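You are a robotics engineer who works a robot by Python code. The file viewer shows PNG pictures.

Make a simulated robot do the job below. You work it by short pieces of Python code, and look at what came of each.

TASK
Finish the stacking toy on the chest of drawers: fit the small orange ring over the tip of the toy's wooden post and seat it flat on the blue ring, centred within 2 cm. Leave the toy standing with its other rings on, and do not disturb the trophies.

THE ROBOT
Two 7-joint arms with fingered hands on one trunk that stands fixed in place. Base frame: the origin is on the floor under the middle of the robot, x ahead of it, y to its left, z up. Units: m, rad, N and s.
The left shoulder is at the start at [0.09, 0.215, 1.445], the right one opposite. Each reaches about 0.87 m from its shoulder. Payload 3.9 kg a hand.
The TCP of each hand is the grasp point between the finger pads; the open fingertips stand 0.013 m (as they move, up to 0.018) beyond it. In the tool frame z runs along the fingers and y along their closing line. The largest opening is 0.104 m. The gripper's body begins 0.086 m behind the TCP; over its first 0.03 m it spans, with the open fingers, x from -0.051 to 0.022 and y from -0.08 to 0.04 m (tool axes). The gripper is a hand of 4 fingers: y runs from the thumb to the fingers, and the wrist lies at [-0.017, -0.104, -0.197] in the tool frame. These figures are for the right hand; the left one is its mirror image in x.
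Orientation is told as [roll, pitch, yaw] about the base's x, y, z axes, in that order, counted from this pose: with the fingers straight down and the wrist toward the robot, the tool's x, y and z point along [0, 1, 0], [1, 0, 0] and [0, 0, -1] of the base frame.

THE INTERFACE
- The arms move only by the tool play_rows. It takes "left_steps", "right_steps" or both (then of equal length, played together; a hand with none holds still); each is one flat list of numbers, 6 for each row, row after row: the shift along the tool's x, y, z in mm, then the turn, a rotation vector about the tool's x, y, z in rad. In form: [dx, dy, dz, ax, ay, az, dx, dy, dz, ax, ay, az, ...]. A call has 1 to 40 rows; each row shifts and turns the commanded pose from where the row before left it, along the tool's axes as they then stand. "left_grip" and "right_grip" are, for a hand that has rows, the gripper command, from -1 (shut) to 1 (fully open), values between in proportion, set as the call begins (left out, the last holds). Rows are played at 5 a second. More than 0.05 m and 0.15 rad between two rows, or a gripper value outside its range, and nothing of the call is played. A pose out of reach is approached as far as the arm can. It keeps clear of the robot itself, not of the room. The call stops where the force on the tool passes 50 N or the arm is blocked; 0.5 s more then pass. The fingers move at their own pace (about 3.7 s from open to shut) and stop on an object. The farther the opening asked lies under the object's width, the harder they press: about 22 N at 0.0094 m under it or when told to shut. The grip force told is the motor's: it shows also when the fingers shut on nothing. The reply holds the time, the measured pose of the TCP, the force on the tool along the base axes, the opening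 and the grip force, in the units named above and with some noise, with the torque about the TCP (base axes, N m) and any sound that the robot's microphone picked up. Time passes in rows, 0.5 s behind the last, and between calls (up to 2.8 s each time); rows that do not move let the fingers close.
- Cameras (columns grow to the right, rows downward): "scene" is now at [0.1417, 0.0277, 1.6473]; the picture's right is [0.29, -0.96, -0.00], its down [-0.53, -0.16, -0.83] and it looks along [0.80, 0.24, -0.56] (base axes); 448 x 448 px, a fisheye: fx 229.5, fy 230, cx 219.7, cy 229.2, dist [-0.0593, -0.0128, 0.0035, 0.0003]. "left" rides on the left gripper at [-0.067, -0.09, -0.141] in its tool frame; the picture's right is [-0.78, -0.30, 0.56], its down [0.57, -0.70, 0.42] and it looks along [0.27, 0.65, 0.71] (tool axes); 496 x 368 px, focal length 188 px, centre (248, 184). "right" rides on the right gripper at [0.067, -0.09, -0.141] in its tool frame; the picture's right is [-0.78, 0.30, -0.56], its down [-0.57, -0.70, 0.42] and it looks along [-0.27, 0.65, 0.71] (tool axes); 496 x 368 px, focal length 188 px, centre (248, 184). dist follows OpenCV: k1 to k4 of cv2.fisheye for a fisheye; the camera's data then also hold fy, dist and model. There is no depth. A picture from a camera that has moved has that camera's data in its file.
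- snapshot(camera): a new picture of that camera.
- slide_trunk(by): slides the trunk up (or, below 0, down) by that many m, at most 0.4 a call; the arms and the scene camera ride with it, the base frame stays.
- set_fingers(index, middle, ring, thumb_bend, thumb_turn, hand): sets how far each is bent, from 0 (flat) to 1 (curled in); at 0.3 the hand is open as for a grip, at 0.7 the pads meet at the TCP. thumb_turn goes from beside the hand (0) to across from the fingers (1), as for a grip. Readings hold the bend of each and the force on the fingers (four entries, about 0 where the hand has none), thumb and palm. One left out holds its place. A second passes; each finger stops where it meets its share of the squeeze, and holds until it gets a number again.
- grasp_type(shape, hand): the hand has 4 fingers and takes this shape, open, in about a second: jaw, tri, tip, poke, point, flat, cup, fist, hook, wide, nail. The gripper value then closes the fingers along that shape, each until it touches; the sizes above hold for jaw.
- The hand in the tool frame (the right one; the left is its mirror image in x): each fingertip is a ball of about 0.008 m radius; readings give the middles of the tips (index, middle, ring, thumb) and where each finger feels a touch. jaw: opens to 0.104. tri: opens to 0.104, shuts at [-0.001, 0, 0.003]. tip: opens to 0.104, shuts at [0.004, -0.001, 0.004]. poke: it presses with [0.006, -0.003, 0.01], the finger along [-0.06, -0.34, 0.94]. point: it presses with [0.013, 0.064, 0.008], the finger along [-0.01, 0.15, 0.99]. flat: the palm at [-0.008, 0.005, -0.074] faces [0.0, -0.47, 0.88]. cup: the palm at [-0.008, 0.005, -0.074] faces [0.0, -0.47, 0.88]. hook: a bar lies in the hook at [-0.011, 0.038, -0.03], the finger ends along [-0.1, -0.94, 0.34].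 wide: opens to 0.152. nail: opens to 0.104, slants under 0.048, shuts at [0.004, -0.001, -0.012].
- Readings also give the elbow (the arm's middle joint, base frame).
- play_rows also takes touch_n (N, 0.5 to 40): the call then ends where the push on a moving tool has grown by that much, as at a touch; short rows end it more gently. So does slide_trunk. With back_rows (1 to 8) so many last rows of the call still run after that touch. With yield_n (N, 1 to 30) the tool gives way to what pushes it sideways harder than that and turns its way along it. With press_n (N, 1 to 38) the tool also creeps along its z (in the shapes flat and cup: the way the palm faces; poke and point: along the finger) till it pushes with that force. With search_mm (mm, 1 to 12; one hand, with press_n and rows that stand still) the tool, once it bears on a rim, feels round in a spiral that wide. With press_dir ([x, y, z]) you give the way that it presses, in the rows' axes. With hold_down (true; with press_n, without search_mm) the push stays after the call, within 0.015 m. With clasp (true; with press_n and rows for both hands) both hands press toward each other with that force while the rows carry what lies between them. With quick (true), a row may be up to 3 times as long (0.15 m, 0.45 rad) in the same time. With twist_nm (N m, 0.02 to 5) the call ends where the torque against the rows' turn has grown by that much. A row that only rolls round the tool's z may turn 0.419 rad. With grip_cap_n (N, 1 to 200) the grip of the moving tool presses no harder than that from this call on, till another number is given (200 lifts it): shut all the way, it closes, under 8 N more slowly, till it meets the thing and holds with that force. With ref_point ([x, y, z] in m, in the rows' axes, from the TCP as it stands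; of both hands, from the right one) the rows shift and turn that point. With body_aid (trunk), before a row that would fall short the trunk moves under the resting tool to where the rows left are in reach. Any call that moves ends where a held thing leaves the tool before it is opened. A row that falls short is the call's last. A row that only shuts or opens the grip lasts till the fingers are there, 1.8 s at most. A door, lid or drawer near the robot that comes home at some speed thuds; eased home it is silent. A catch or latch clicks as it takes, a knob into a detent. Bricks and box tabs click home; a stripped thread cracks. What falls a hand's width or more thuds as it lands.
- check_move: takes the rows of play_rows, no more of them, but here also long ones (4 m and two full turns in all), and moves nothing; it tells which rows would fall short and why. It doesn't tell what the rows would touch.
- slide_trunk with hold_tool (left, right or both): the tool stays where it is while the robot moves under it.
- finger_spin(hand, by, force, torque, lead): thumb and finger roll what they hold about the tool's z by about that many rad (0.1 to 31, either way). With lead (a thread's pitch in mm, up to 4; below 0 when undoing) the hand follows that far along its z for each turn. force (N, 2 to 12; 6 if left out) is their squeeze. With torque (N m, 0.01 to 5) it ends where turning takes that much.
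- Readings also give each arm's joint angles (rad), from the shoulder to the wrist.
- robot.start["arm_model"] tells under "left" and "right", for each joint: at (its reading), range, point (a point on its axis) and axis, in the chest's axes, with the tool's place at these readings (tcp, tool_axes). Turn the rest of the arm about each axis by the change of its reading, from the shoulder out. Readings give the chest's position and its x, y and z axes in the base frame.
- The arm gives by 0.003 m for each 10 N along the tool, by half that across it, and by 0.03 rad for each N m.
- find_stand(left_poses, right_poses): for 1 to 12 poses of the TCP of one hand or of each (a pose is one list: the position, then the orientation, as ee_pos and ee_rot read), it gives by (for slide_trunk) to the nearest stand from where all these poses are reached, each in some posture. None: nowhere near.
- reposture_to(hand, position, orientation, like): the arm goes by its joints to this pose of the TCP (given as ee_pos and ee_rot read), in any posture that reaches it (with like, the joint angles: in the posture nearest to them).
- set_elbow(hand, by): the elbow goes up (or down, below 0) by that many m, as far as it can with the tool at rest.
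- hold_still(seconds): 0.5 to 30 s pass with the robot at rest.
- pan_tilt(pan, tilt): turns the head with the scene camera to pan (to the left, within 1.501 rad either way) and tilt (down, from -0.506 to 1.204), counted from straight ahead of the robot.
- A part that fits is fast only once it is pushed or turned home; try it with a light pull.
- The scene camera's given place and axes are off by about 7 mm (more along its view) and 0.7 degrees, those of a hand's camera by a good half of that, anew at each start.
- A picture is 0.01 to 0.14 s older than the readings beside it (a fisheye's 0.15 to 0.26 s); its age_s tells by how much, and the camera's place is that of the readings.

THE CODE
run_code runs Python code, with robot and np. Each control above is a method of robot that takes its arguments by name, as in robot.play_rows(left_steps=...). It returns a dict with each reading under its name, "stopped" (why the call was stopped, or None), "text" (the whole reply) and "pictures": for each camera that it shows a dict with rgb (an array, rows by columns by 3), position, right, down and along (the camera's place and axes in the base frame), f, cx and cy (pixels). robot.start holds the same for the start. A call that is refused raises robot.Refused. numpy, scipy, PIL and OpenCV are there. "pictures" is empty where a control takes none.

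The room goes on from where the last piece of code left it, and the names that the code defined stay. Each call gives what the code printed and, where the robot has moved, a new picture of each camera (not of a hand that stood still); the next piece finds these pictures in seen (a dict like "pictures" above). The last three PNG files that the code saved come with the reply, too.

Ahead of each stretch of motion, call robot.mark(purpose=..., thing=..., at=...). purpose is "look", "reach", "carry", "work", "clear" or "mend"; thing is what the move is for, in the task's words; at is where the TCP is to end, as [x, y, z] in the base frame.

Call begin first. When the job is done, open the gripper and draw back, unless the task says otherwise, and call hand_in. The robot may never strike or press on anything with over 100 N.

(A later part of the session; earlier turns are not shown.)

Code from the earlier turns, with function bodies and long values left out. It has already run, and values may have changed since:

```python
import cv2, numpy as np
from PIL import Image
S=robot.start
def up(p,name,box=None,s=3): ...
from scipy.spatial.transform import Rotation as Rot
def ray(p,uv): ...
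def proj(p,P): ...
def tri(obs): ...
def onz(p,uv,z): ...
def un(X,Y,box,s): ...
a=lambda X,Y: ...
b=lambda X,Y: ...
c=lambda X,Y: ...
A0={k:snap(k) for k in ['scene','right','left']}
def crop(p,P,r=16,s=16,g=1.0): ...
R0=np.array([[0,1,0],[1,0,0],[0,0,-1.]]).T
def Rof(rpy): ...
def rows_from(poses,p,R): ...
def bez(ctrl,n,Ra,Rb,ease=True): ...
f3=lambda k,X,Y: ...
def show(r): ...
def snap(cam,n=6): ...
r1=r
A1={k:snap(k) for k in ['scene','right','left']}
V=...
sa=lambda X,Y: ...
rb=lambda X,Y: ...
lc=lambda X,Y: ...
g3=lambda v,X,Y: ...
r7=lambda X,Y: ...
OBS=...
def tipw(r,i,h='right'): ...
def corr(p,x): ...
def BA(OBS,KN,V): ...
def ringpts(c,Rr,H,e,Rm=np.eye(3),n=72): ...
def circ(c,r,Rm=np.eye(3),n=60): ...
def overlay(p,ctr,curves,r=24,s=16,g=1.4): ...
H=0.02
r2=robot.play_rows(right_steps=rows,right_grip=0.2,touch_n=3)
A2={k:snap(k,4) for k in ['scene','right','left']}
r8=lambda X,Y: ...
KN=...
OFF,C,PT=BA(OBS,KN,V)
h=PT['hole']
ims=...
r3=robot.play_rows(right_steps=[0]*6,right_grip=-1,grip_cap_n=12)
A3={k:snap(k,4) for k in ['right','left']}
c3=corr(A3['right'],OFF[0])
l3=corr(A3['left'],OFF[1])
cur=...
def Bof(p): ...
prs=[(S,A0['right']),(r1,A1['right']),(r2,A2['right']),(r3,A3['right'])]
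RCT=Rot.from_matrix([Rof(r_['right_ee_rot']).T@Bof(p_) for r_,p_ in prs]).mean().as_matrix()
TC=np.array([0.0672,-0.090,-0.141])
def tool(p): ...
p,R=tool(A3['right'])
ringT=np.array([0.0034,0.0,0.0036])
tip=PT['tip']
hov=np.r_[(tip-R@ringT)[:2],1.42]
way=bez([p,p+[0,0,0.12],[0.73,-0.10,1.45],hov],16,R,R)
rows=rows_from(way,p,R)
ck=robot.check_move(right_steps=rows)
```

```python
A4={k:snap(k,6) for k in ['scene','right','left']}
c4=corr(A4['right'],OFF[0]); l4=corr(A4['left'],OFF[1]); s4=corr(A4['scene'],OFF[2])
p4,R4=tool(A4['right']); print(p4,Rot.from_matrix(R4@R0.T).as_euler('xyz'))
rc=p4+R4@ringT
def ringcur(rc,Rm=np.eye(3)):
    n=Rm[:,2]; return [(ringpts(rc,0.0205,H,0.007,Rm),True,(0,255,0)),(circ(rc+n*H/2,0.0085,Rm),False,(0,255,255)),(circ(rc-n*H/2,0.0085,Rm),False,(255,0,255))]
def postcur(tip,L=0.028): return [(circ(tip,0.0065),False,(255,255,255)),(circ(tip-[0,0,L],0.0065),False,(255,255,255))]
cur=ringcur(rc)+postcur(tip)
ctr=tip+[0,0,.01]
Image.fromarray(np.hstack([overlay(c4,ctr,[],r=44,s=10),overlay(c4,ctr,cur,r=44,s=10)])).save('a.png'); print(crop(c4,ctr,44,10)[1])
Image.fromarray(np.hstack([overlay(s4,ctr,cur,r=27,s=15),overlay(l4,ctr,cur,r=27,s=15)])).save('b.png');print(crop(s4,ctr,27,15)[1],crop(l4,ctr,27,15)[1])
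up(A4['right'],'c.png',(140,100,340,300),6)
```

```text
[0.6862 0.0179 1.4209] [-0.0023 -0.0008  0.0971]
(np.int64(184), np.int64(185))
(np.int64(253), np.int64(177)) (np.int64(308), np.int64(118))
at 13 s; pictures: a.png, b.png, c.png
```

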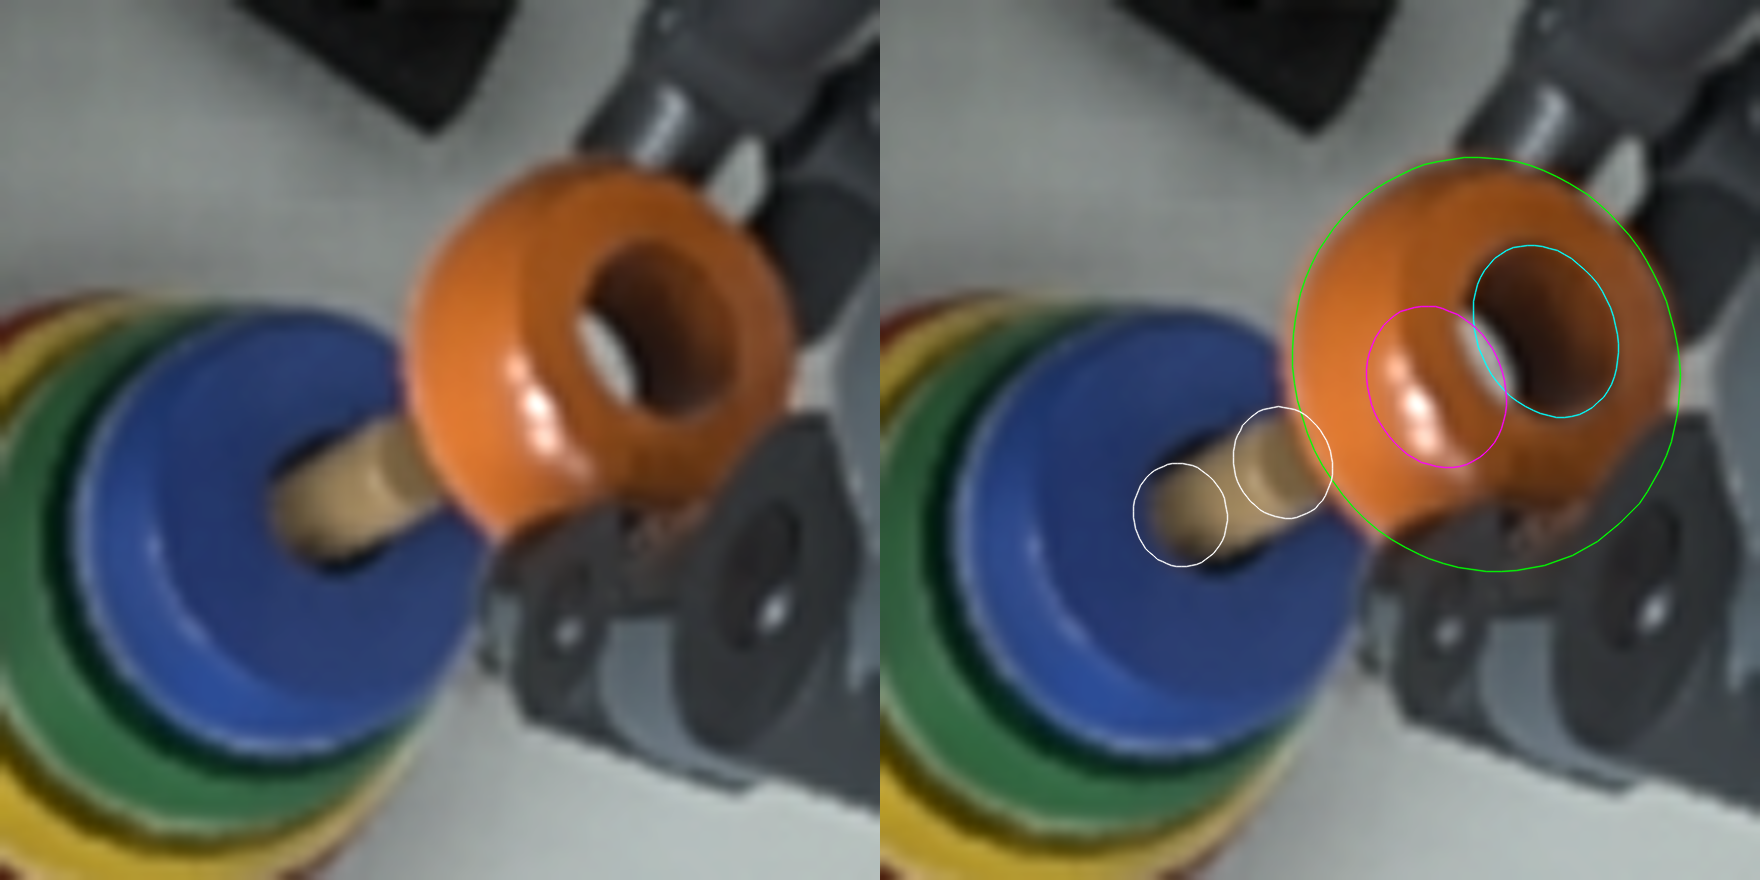

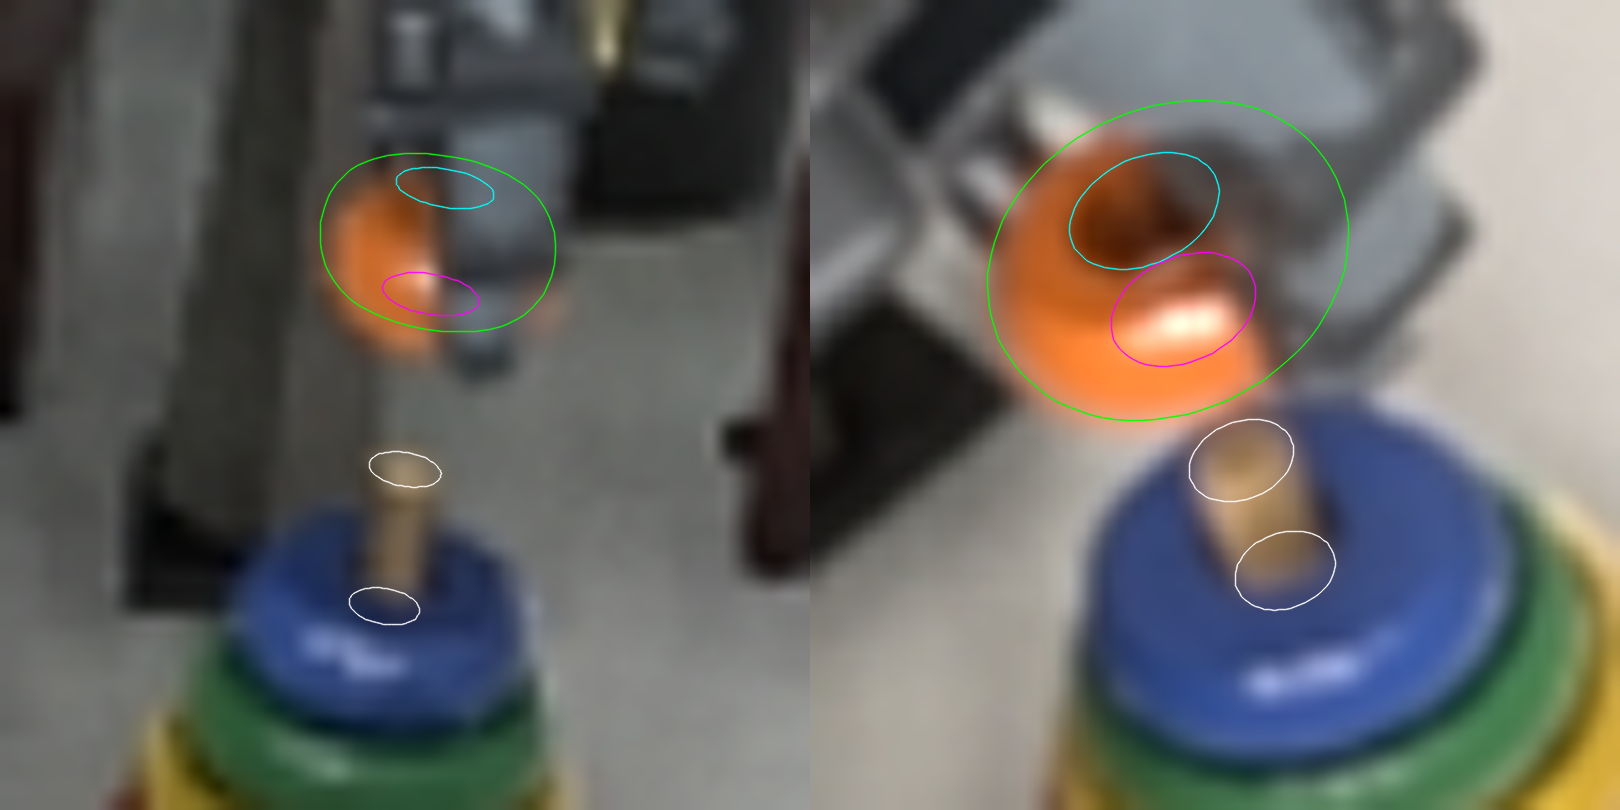

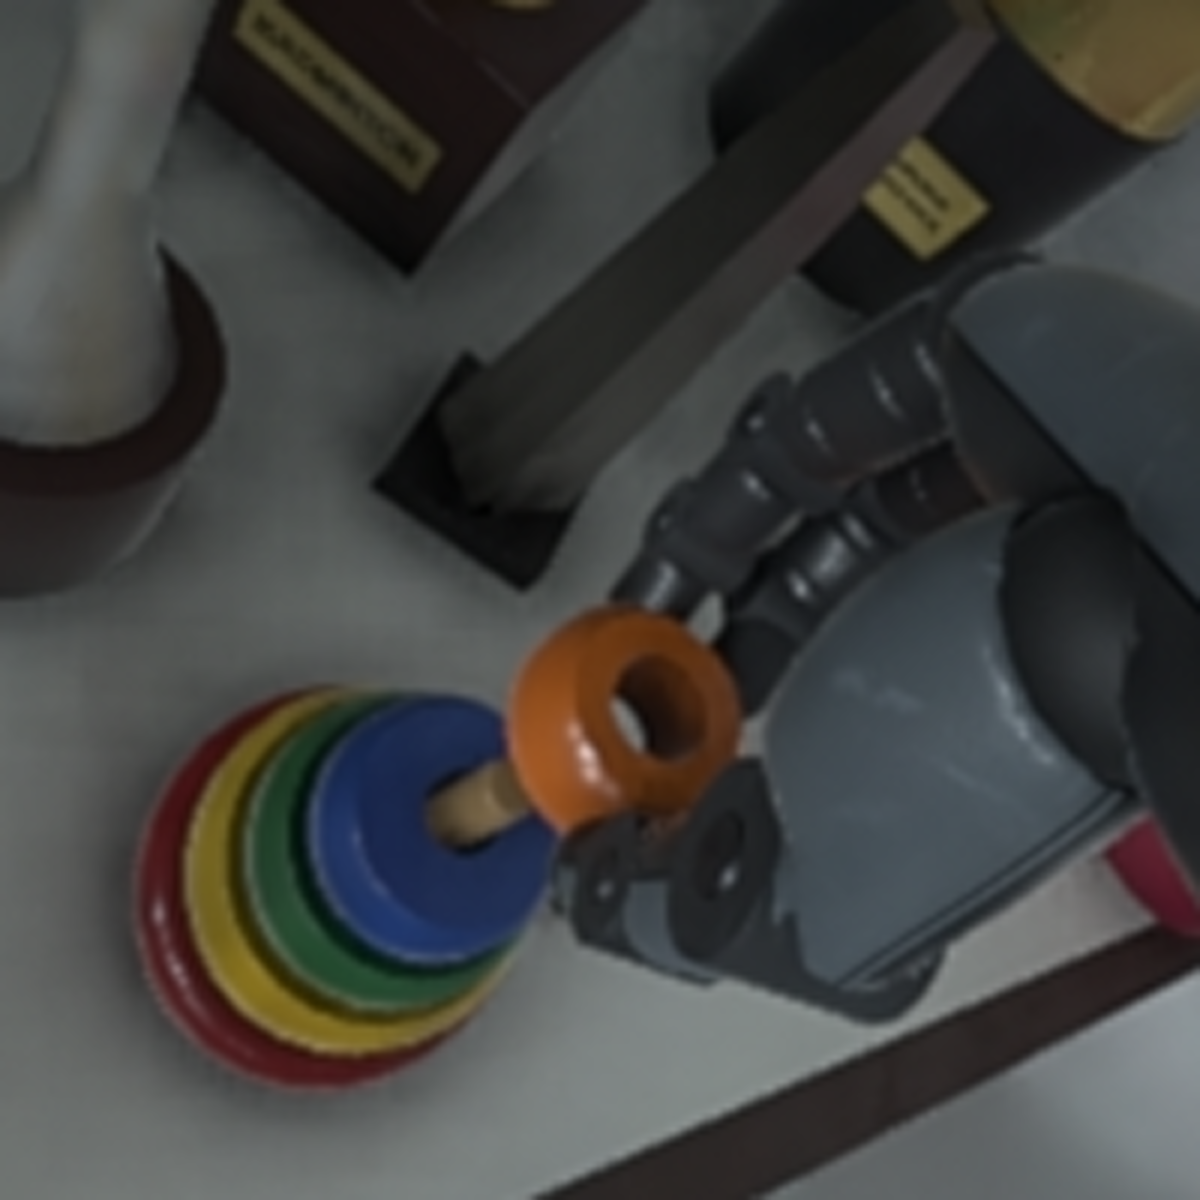

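```python
V.update({'s4':('scene',A4['scene']),'r4':('right',A4['right']),'l4':('left',A4['left'])})
r10=lambda X,Y:('r4',un(X,Y,(184,185),10)); r6=lambda X,Y:('r4',un(X,Y,(140,100),6))
s15=lambda X,Y:('s4',un(X,Y,(253,177),15)); l15=lambda X,Y:('l4',un(X-810,Y,(308,118),15))
OBS['tip']=OBS['tip'][:3]+[r10(410,460),s15(405,470),l15(1238,460)]
OBS['bluehole']=[('r0',un(787-512,795-512,(100,48),16)),r10(329,502),l15(1280,540),s15(393,580)]
OBS['obase']+= [r10(431,138)]
OBS['held']=[r10(603,364),s15(444,265),l15(1168,270)]
OBS['plate2BR']=[r6(415,194),g3('r0',381,90)]
OBS['base2']=[r6(409,277),g3('r0',399,138),lc(134,545)]
OBS['plateTR']=[r6(990,208),lc(180,89),sa(694,322)]
OBS['plateBR']=[r6(928,261),lc(207,146),sa(690,359)]
OFF,C,PT=BA(OBS,KN,V)
print('tip-held',PT['tip']-PT['held'],'held in tool',R4.T@(PT['held']-p4))
def cr(p,box,s,g): 
    im=np.clip(p['rgbf'][box[1]:box[3],box[0]:box[2]]*g,0,255).astype(np.uint8); return cv2.resize(im,None,fx=s,fy=s,interpolation=cv2.INTER_CUBIC)
box=(220,195,270,245)
i3=cr(A3['right'],box,16,1.9);i4=cr(A4['right'],box,16,1.5)
for im in (i3,i4):
    for t in range(0,800,100): cv2.line(im,(t,0),(t,799),(255,255,255),1);cv2.line(im,(0,t),(799,t),(255,255,255),1)
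Image.fromarray(np.hstack([i3,i4])).save('a.png')
```

```text
[[-0.0005 -0.0027 -0.0095 -0.0058 -0.0036 -0.0037]
 [ 0.0039  0.0002  0.0019 -0.0045 -0.0002  0.0008]
 [ 0.0026 -0.0057 -0.002  -0.0001  0.0059  0.0006]]
hole [ 0.7536 -0.1508  1.2946] [0.0022 0.0012 0.0025] [0.5, 0.1, 0.1, 0.2, 0.2, 0.1]
tip [0.6865 0.0212 1.3732] [0.0022 0.0011 0.0024] [0.3, 0.1, 0.2, 0.2, 0.2, 0.1]
frameBL [ 0.8454 -0.0687  1.2788] [0.0029 0.0011 0.003 ] [0.3, 0.5, 0.4, 0.3]
frameBR [ 0.9413 -0.1937  1.2778] [0.0038 0.0017 0.0032] [0.3, 0.2, 0.0]
paperBL [ 0.8543 -0.0799  1.2936] [0.0029 0.0011 0.0029] [0.2, 0.2, 0.1, 0.1]
paperTL [ 0.8555 -0.0795  1.4747] [0.0029 0.0011 0.0022] [0.3, 0.4, 0.1, 0.1]
paperTR [ 0.9333 -0.184   1.4748] [0.0034 0.0015 0.0022] [0.2, 0.1, 0.1]
seal [ 0.8922 -0.1315  1.4428] [0.0031 0.0012 0.0023] [0.2, 0.2, 0.2, 0.3]
frameTR [ 0.9394 -0.1923  1.4891] [0.0033 0.0015 0.0022] [0.1, 0.3, 0.1]
obase [0.7931 0.0194 1.2764] [0.0024 0.0012 0.0028] [0.4, 0.0, 0.3]
plateTL [1.0289 0.0312 1.3614] [0.0064 0.0022 0.0032] [0.4, 0.2, 0.1]
plateBL [1.0229 0.0297 1.3281] [0.0066 0.0022 0.0037] [0.9, 0.1, 0.1]
bluehole [0.6864 0.0209 1.3522] [0.0022 0.0011 0.0025] [0.3, 0.2, 0.3, 0.3]
held [0.6875 0.0202 1.4132] [0.0024 0.0012 0.0027] [0.1, 0.2, 0.1]
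plate2BR [0.8618 0.1267 1.3092] [0.0038 0.0017 0.0035] [0.4, 0.7]
base2 [0.8693 0.1139 1.2728] [0.0036 0.0015 0.0034] [0.4, 0.4, 0.2]
plateTR [ 1.0284 -0.0402  1.3632] [0.0088 0.0022 0.0047] [0.3, 0.3, 0.3]
plateBR [ 1.0175 -0.0385  1.3333] [0.0084 0.0023 0.005 ] [0.1, 0.3, 0.4]
[array([-0.4, -0.5]), array([-0.7, -0.2]), array([0.2, 0.3]), array([-0.1,  0.2]), array([ 0. , -0.9]), array([0.3, 0.1]), array([0.8, 1.1]), array([ 0.1, -0.1]), array([ 0.9, -0.1]), array([-0., -0.]), array([ 0.1, -0.2])]
tip-held [-0.001  0.001 -0.04 ] held in tool [0.0021 0.0015 0.0078]
at 13 s; pictures: a.png
```

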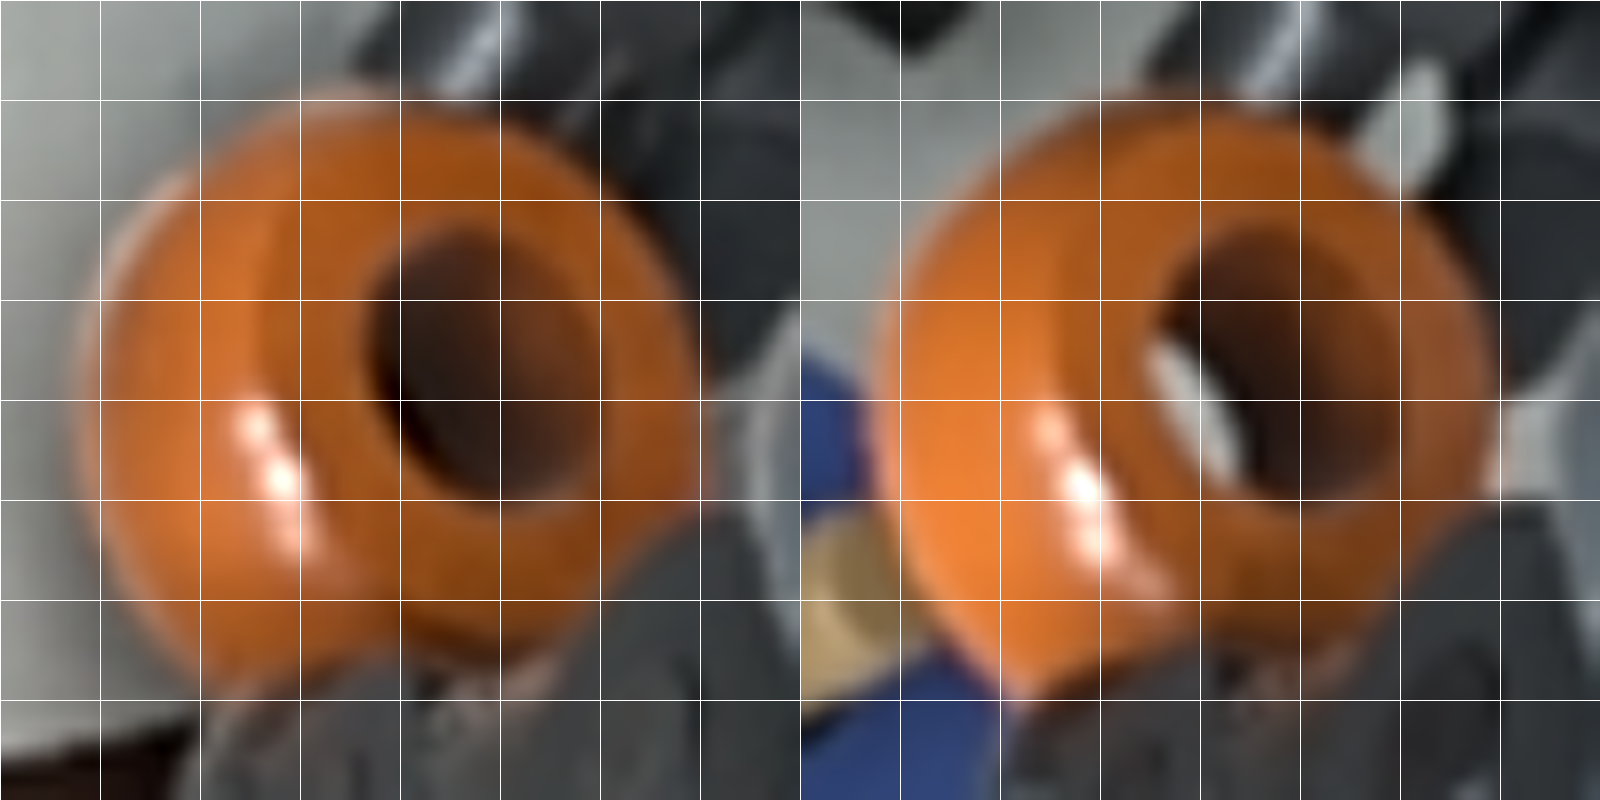

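```python
xy=p4[:2]+np.array([-0.0005,0.0003])
dz=np.cumsum([5]*5+[2.5]*5+[3.5,3.5,3,2]+[1.2]*10)/1000
way=[(np.r_[xy,p4[2]-d],R4) for d in dz]
robot.mark(purpose="carry",thing="small orange ring onto the toy's post",at=[float(xy[0]),float(xy[1]),1.366])
r5=robot.play_rows(right_steps=rows_from(way,p4,R4),touch_n=3); show(r5); print(r5.get('right_touch'))
A5={k:snap(k,5) for k in ['scene','right','left']}
p5,R5=tool(A5['right']);print(p5)
c5=corr(A5['right'],OFF[0]); l5=corr(A5['left'],OFF[1]); s5=corr(A5['scene'],OFF[2])
tip=PT['tip']; seat=PT['bluehole']+[0,0,0.01]
cur=ringcur(seat)[:2]+postcur(tip)[:1]
Image.fromarray(np.hstack([overlay(c5,seat,[],r=55,s=8),overlay(c5,seat,cur,r=55,s=8)])).save('a.png')
Image.fromarray(np.hstack([overlay(s5,seat,cur,r=27,s=15),overlay(l5,seat,cur,r=27,s=15)])).save('b.png')
```

```text
{'stopped': "stopped in row 20 (right hand): the force on the tool changed by as much as was asked; the commanded pose now lies on the row's line, as far along as the tool got", 'right_ee_pos': [0.6863, 0.0181, 1.3683], 'right_ee_rot': [-0.003, -0.001, 0.095], 'right_force': [-0.5, 1.1, 0.5], 'right_wrist_torque': [0.04, 0.0, 0.01], 'right_grip_width': 0.028, 'right_finger_force': 12.3, 'right_finger forces': [7.7, 2.6, 0.0, 0.1, 10.1, 0.0], 'right_fingertips': [[0.0087, 0.0233, 0.0041], [-0.0111, 0.0194, 0.0037], [-0.0295, -0.0036, -0.0643], [0.0002, -0.0254, 0.0032]], 'right_joint angles': [1.566, 0.576, -0.916, 1.079, -2.087, 1.421, -2.475], 'chest position': [-0.0001, 0.0001, 1.4195]}
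[[0.0082, 0.0191, 0.0036], [-0.008, 0.0143, 0.0025], None, [0.0012, -0.0186, 0.0032]]
[0.6847 0.019  1.3669]
at 18 s; pictures: scene, right, a.png, b.png
```

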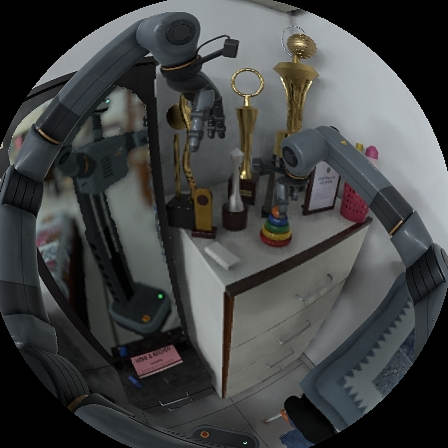

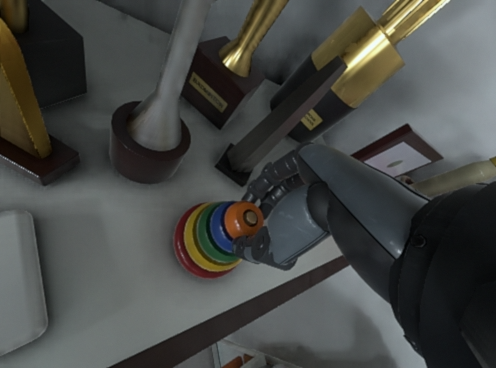

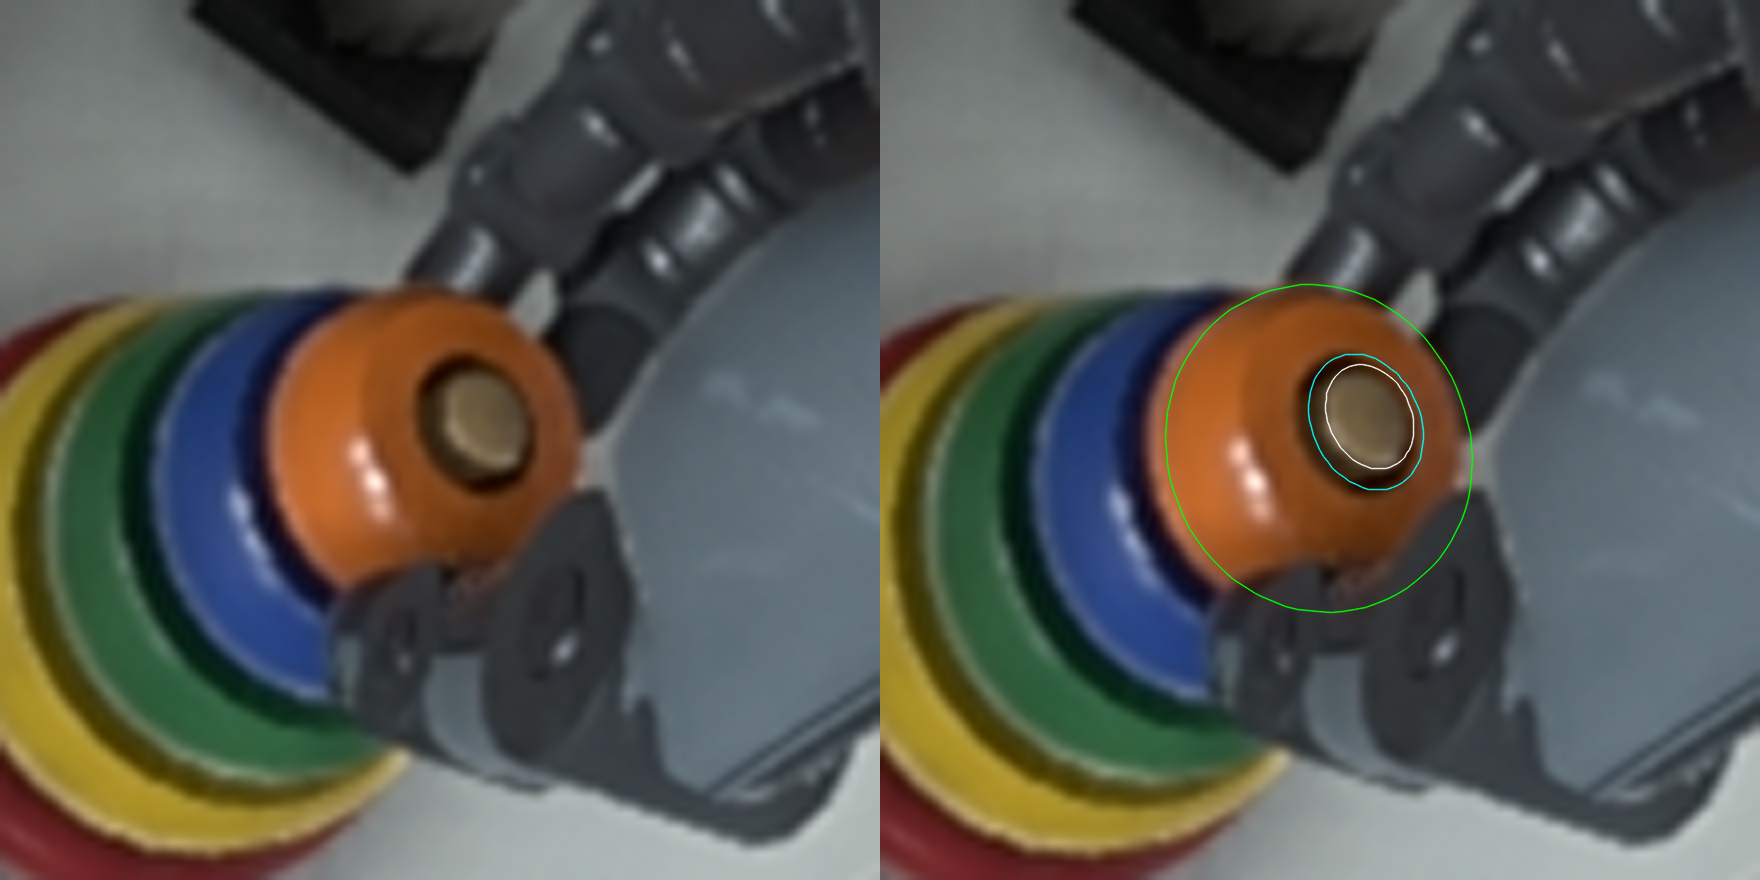

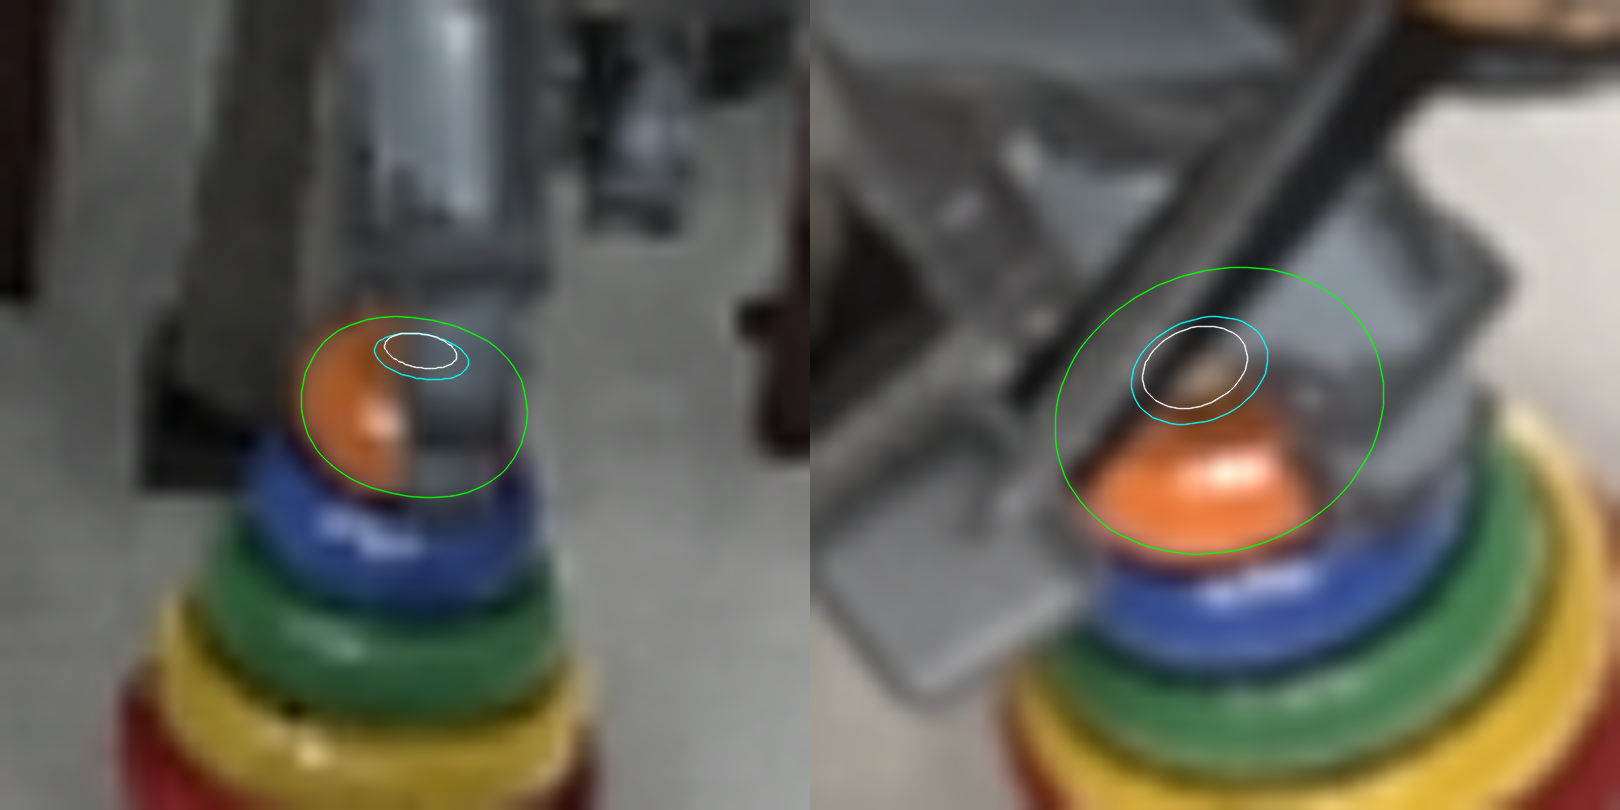

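```python
end=np.array([0.56,-0.13,1.48])
rows=rows_from(bez([p5,p5+[0,0,0.08],[0.67,-0.01,1.475],end],13,R5,R5),p5,R5)
ck=robot.check_move(right_steps=rows); print(ck['text'])
if ck['text'].startswith('every row'):
    robot.mark(purpose="clear",thing="small orange ring",at=end.tolist())
    r6_=robot.play_rows(right_steps=[0]*6,right_grip=0.15); show(r6_)
    if r6_['right_grip_width']>0.05:
        r7_=robot.play_rows(right_steps=rows,right_grip=1); show(r7_); print([l for l in r7_['text'].split('\n') if 'sound' in l.lower()])
A6={k:snap(k,5) for k in ['scene','right','left']}
c6=corr(A6['right'],OFF[0]); l6=corr(A6['left'],OFF[1]); s6=corr(A6['scene'],OFF[2])
Image.fromarray(np.hstack([overlay(c6,seat-[0,0,.02],cur,r=60,s=5),overlay(s6,seat-[0,0,.02],cur,r=30,s=10),overlay(l6,seat-[0,0,.02],cur,r=30,s=10)])).save('a.png')
Image.fromarray(np.vstack([np.hstack([cr(A0['scene'],(160,20,400,300),3,1.2),cr(A6['scene'],(160,20,400,300),3,1.2)]),np.hstack([cr(A0['left'],(200,0,440,280),3,1.1),cr(A6['left'],(200,0,440,280),3,1.1)])])).save('b.png')
```

```text
every row is in reach
right fingertips at the last pose, as now bent (base frame): [[0.583, -0.12, 1.476], [0.581, -0.14, 1.477], [0.56, -0.161, 1.544], [0.536, -0.133, 1.477]]
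{'stopped': None, 'right_ee_pos': [0.6863, 0.0179, 1.3677], 'right_ee_rot': [-0.003, -0.001, 0.095], 'right_force': [0.1, 0.2, -0.4], 'right_wrist_torque': [-0.01, 0.0, -0.02], 'right_grip_width': 0.0595, 'right_finger_force': 0.1, 'right_finger forces': [0.0, 0.1, 0.0, 0.0, 0.1, 0.0], 'right_fingertips': [[0.0099, 0.0364, 0.0037], [-0.011, 0.0376, 0.0038], [-0.0294, -0.007, -0.0547], [0.0003, -0.039, 0.0032]], 'right_joint angles': [1.567, 0.572, -0.918, 1.072, -2.089, 1.419, -2.478], 'chest position': [0.0001, 0.0002, 1.4196]}
{'stopped': None, 'right_ee_pos': [0.561, -0.1306, 1.4781], 'right_ee_rot': [-0.003, -0.003, 0.095], 'right_force': [0.0, -0.7, 0.2], 'right_wrist_torque': [0.0, -0.02, 0.01], 'right_grip_width': 0.1041, 'right_finger_force': 0.0, 'right_finger forces': [0.0, 0.0, 0.0, 0.1, 0.0, 0.1], 'right_fingertips': [[0.012, 0.0589, 0.0024], [-0.0111, 0.0604, 0.004], [-0.0306, -0.0067, -0.0538], [0.0003, -0.06, 0.0005]], 'right_joint angles': [1.48, 1.122, -0.682, 1.618, -1.808, 1.684, -2.485], 'chest position': [-0.0003, -0.0008, 1.4197]}
[]
at 22 s; pictures: scene, right, a.png, b.png
```

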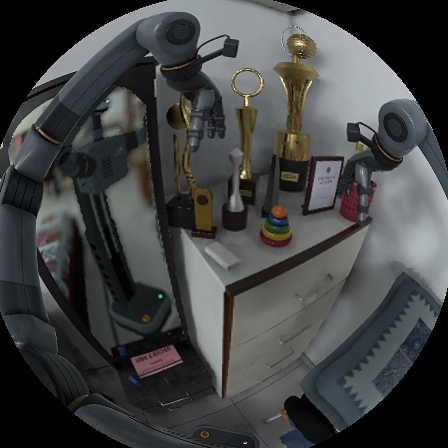

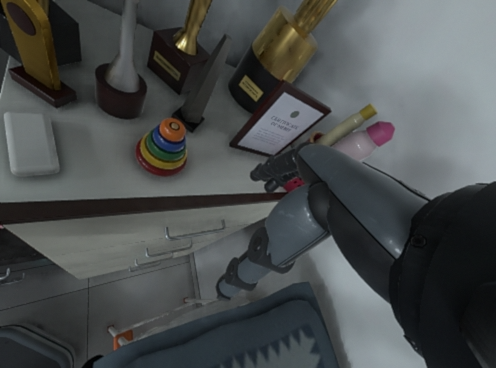

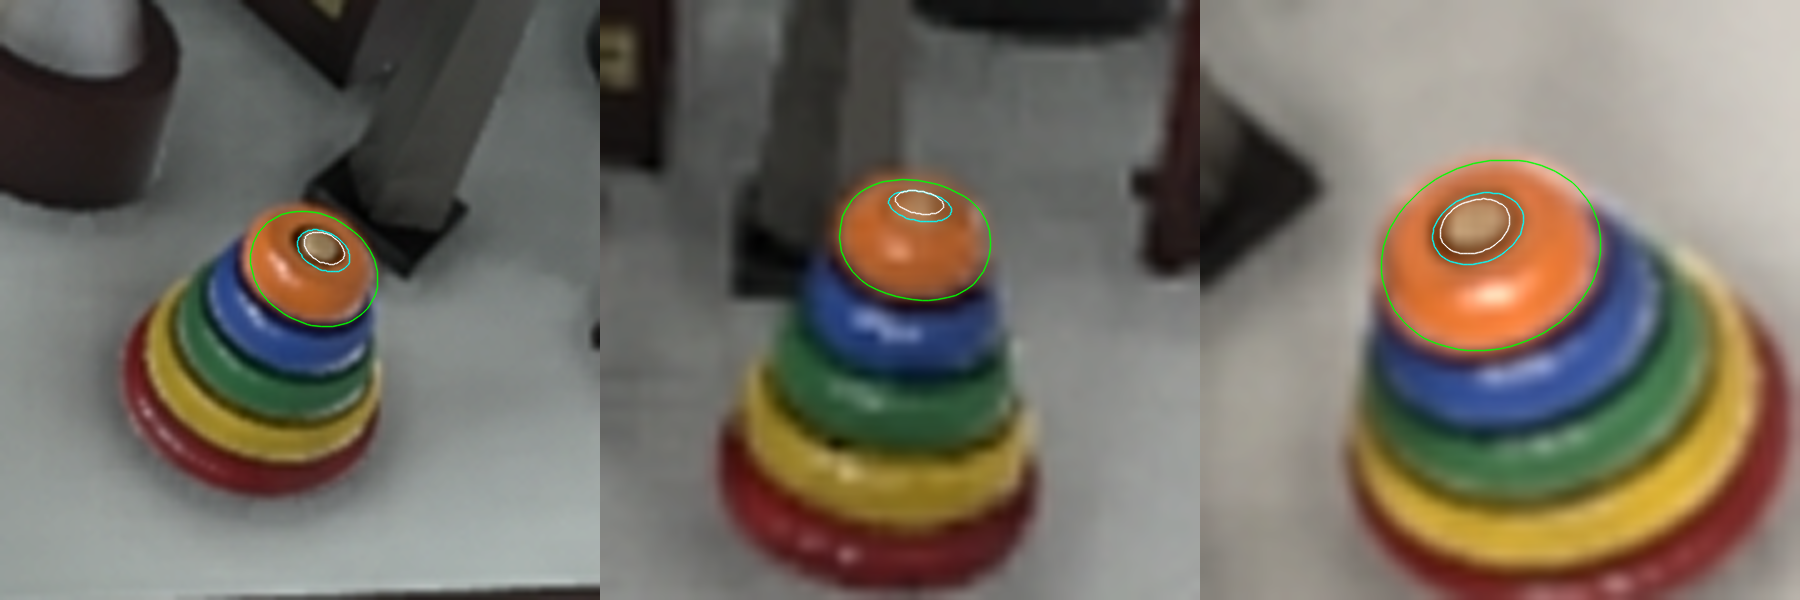

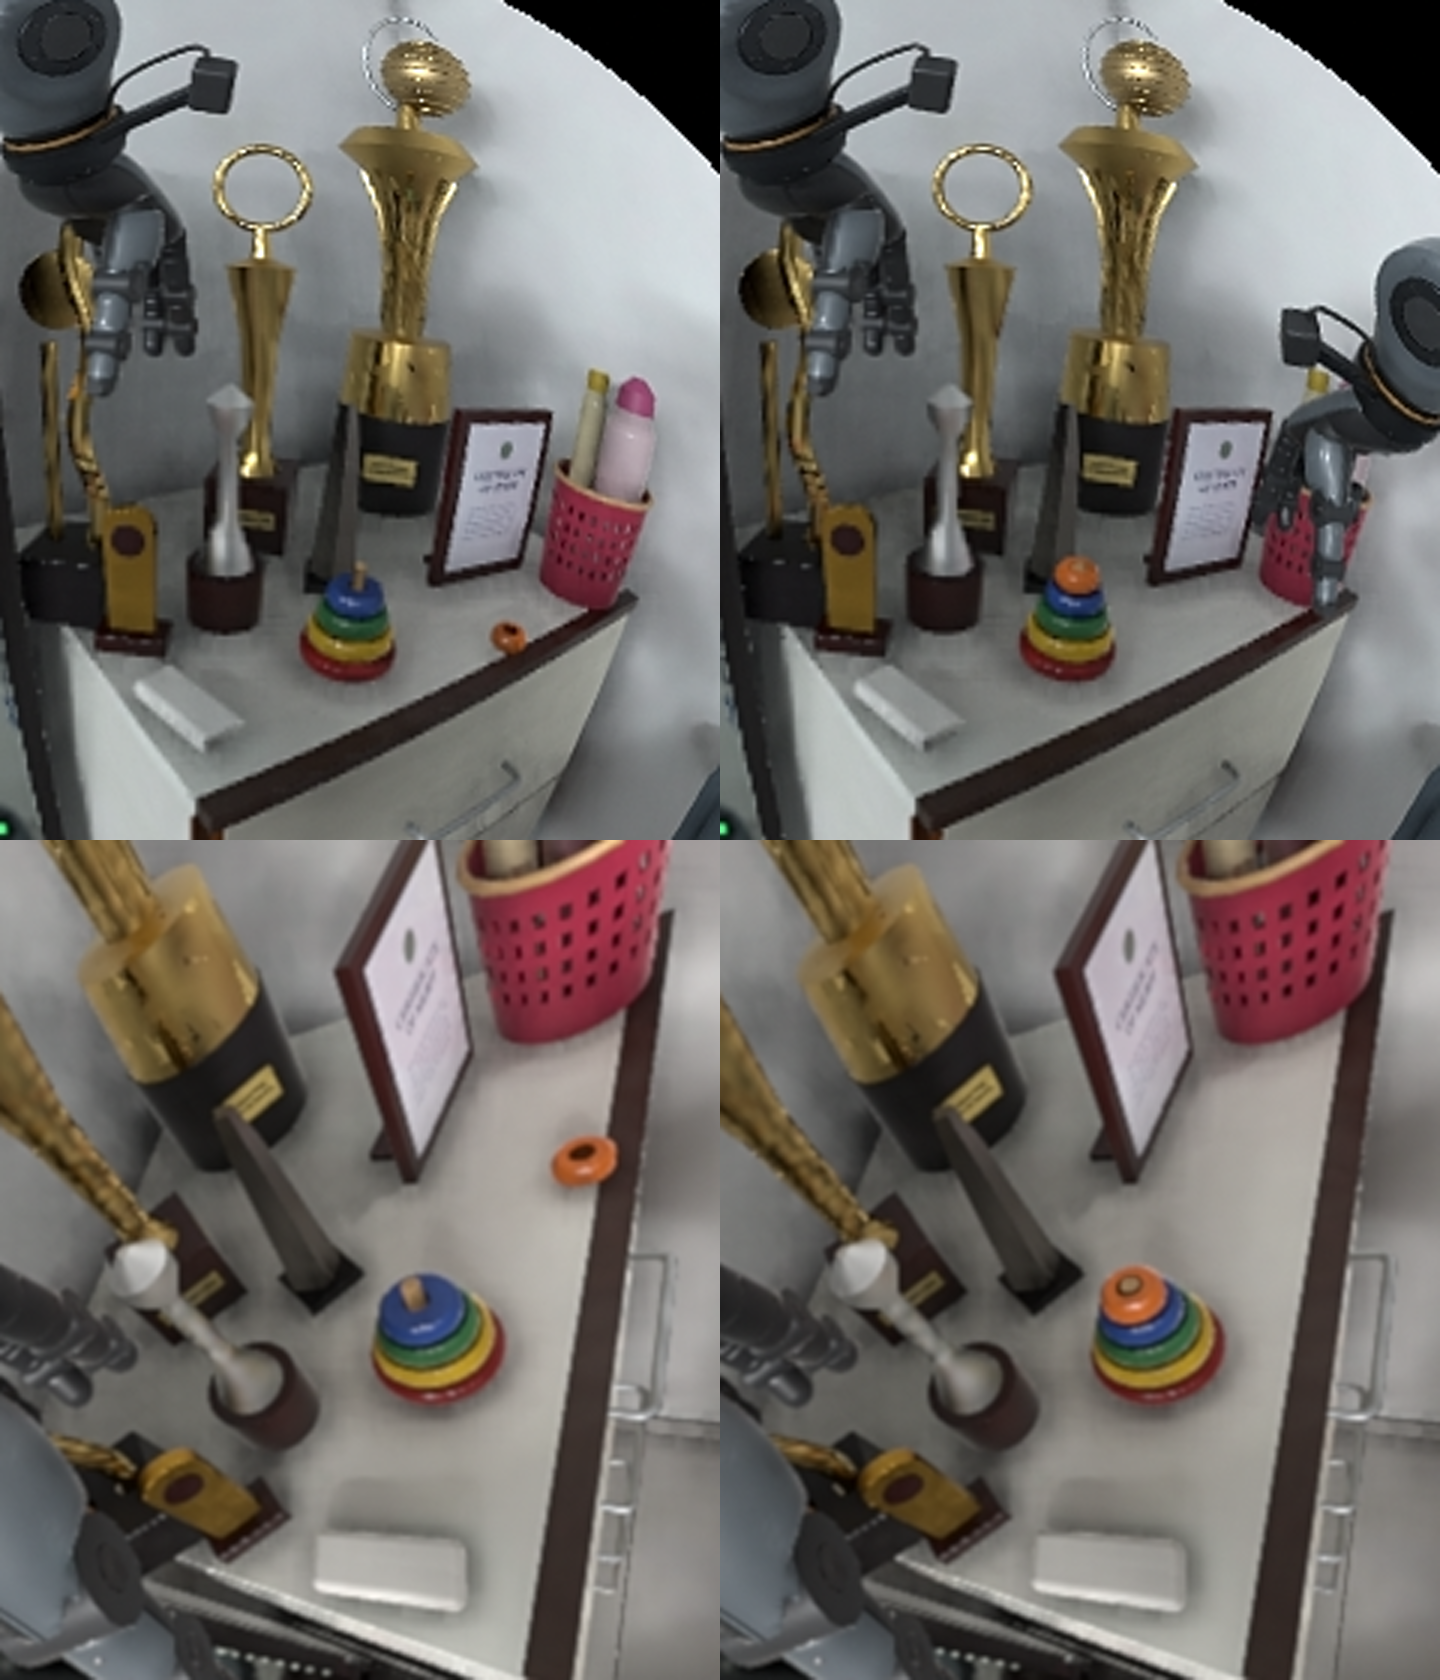

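Request:
hand_in()

```text
Handed in.
```

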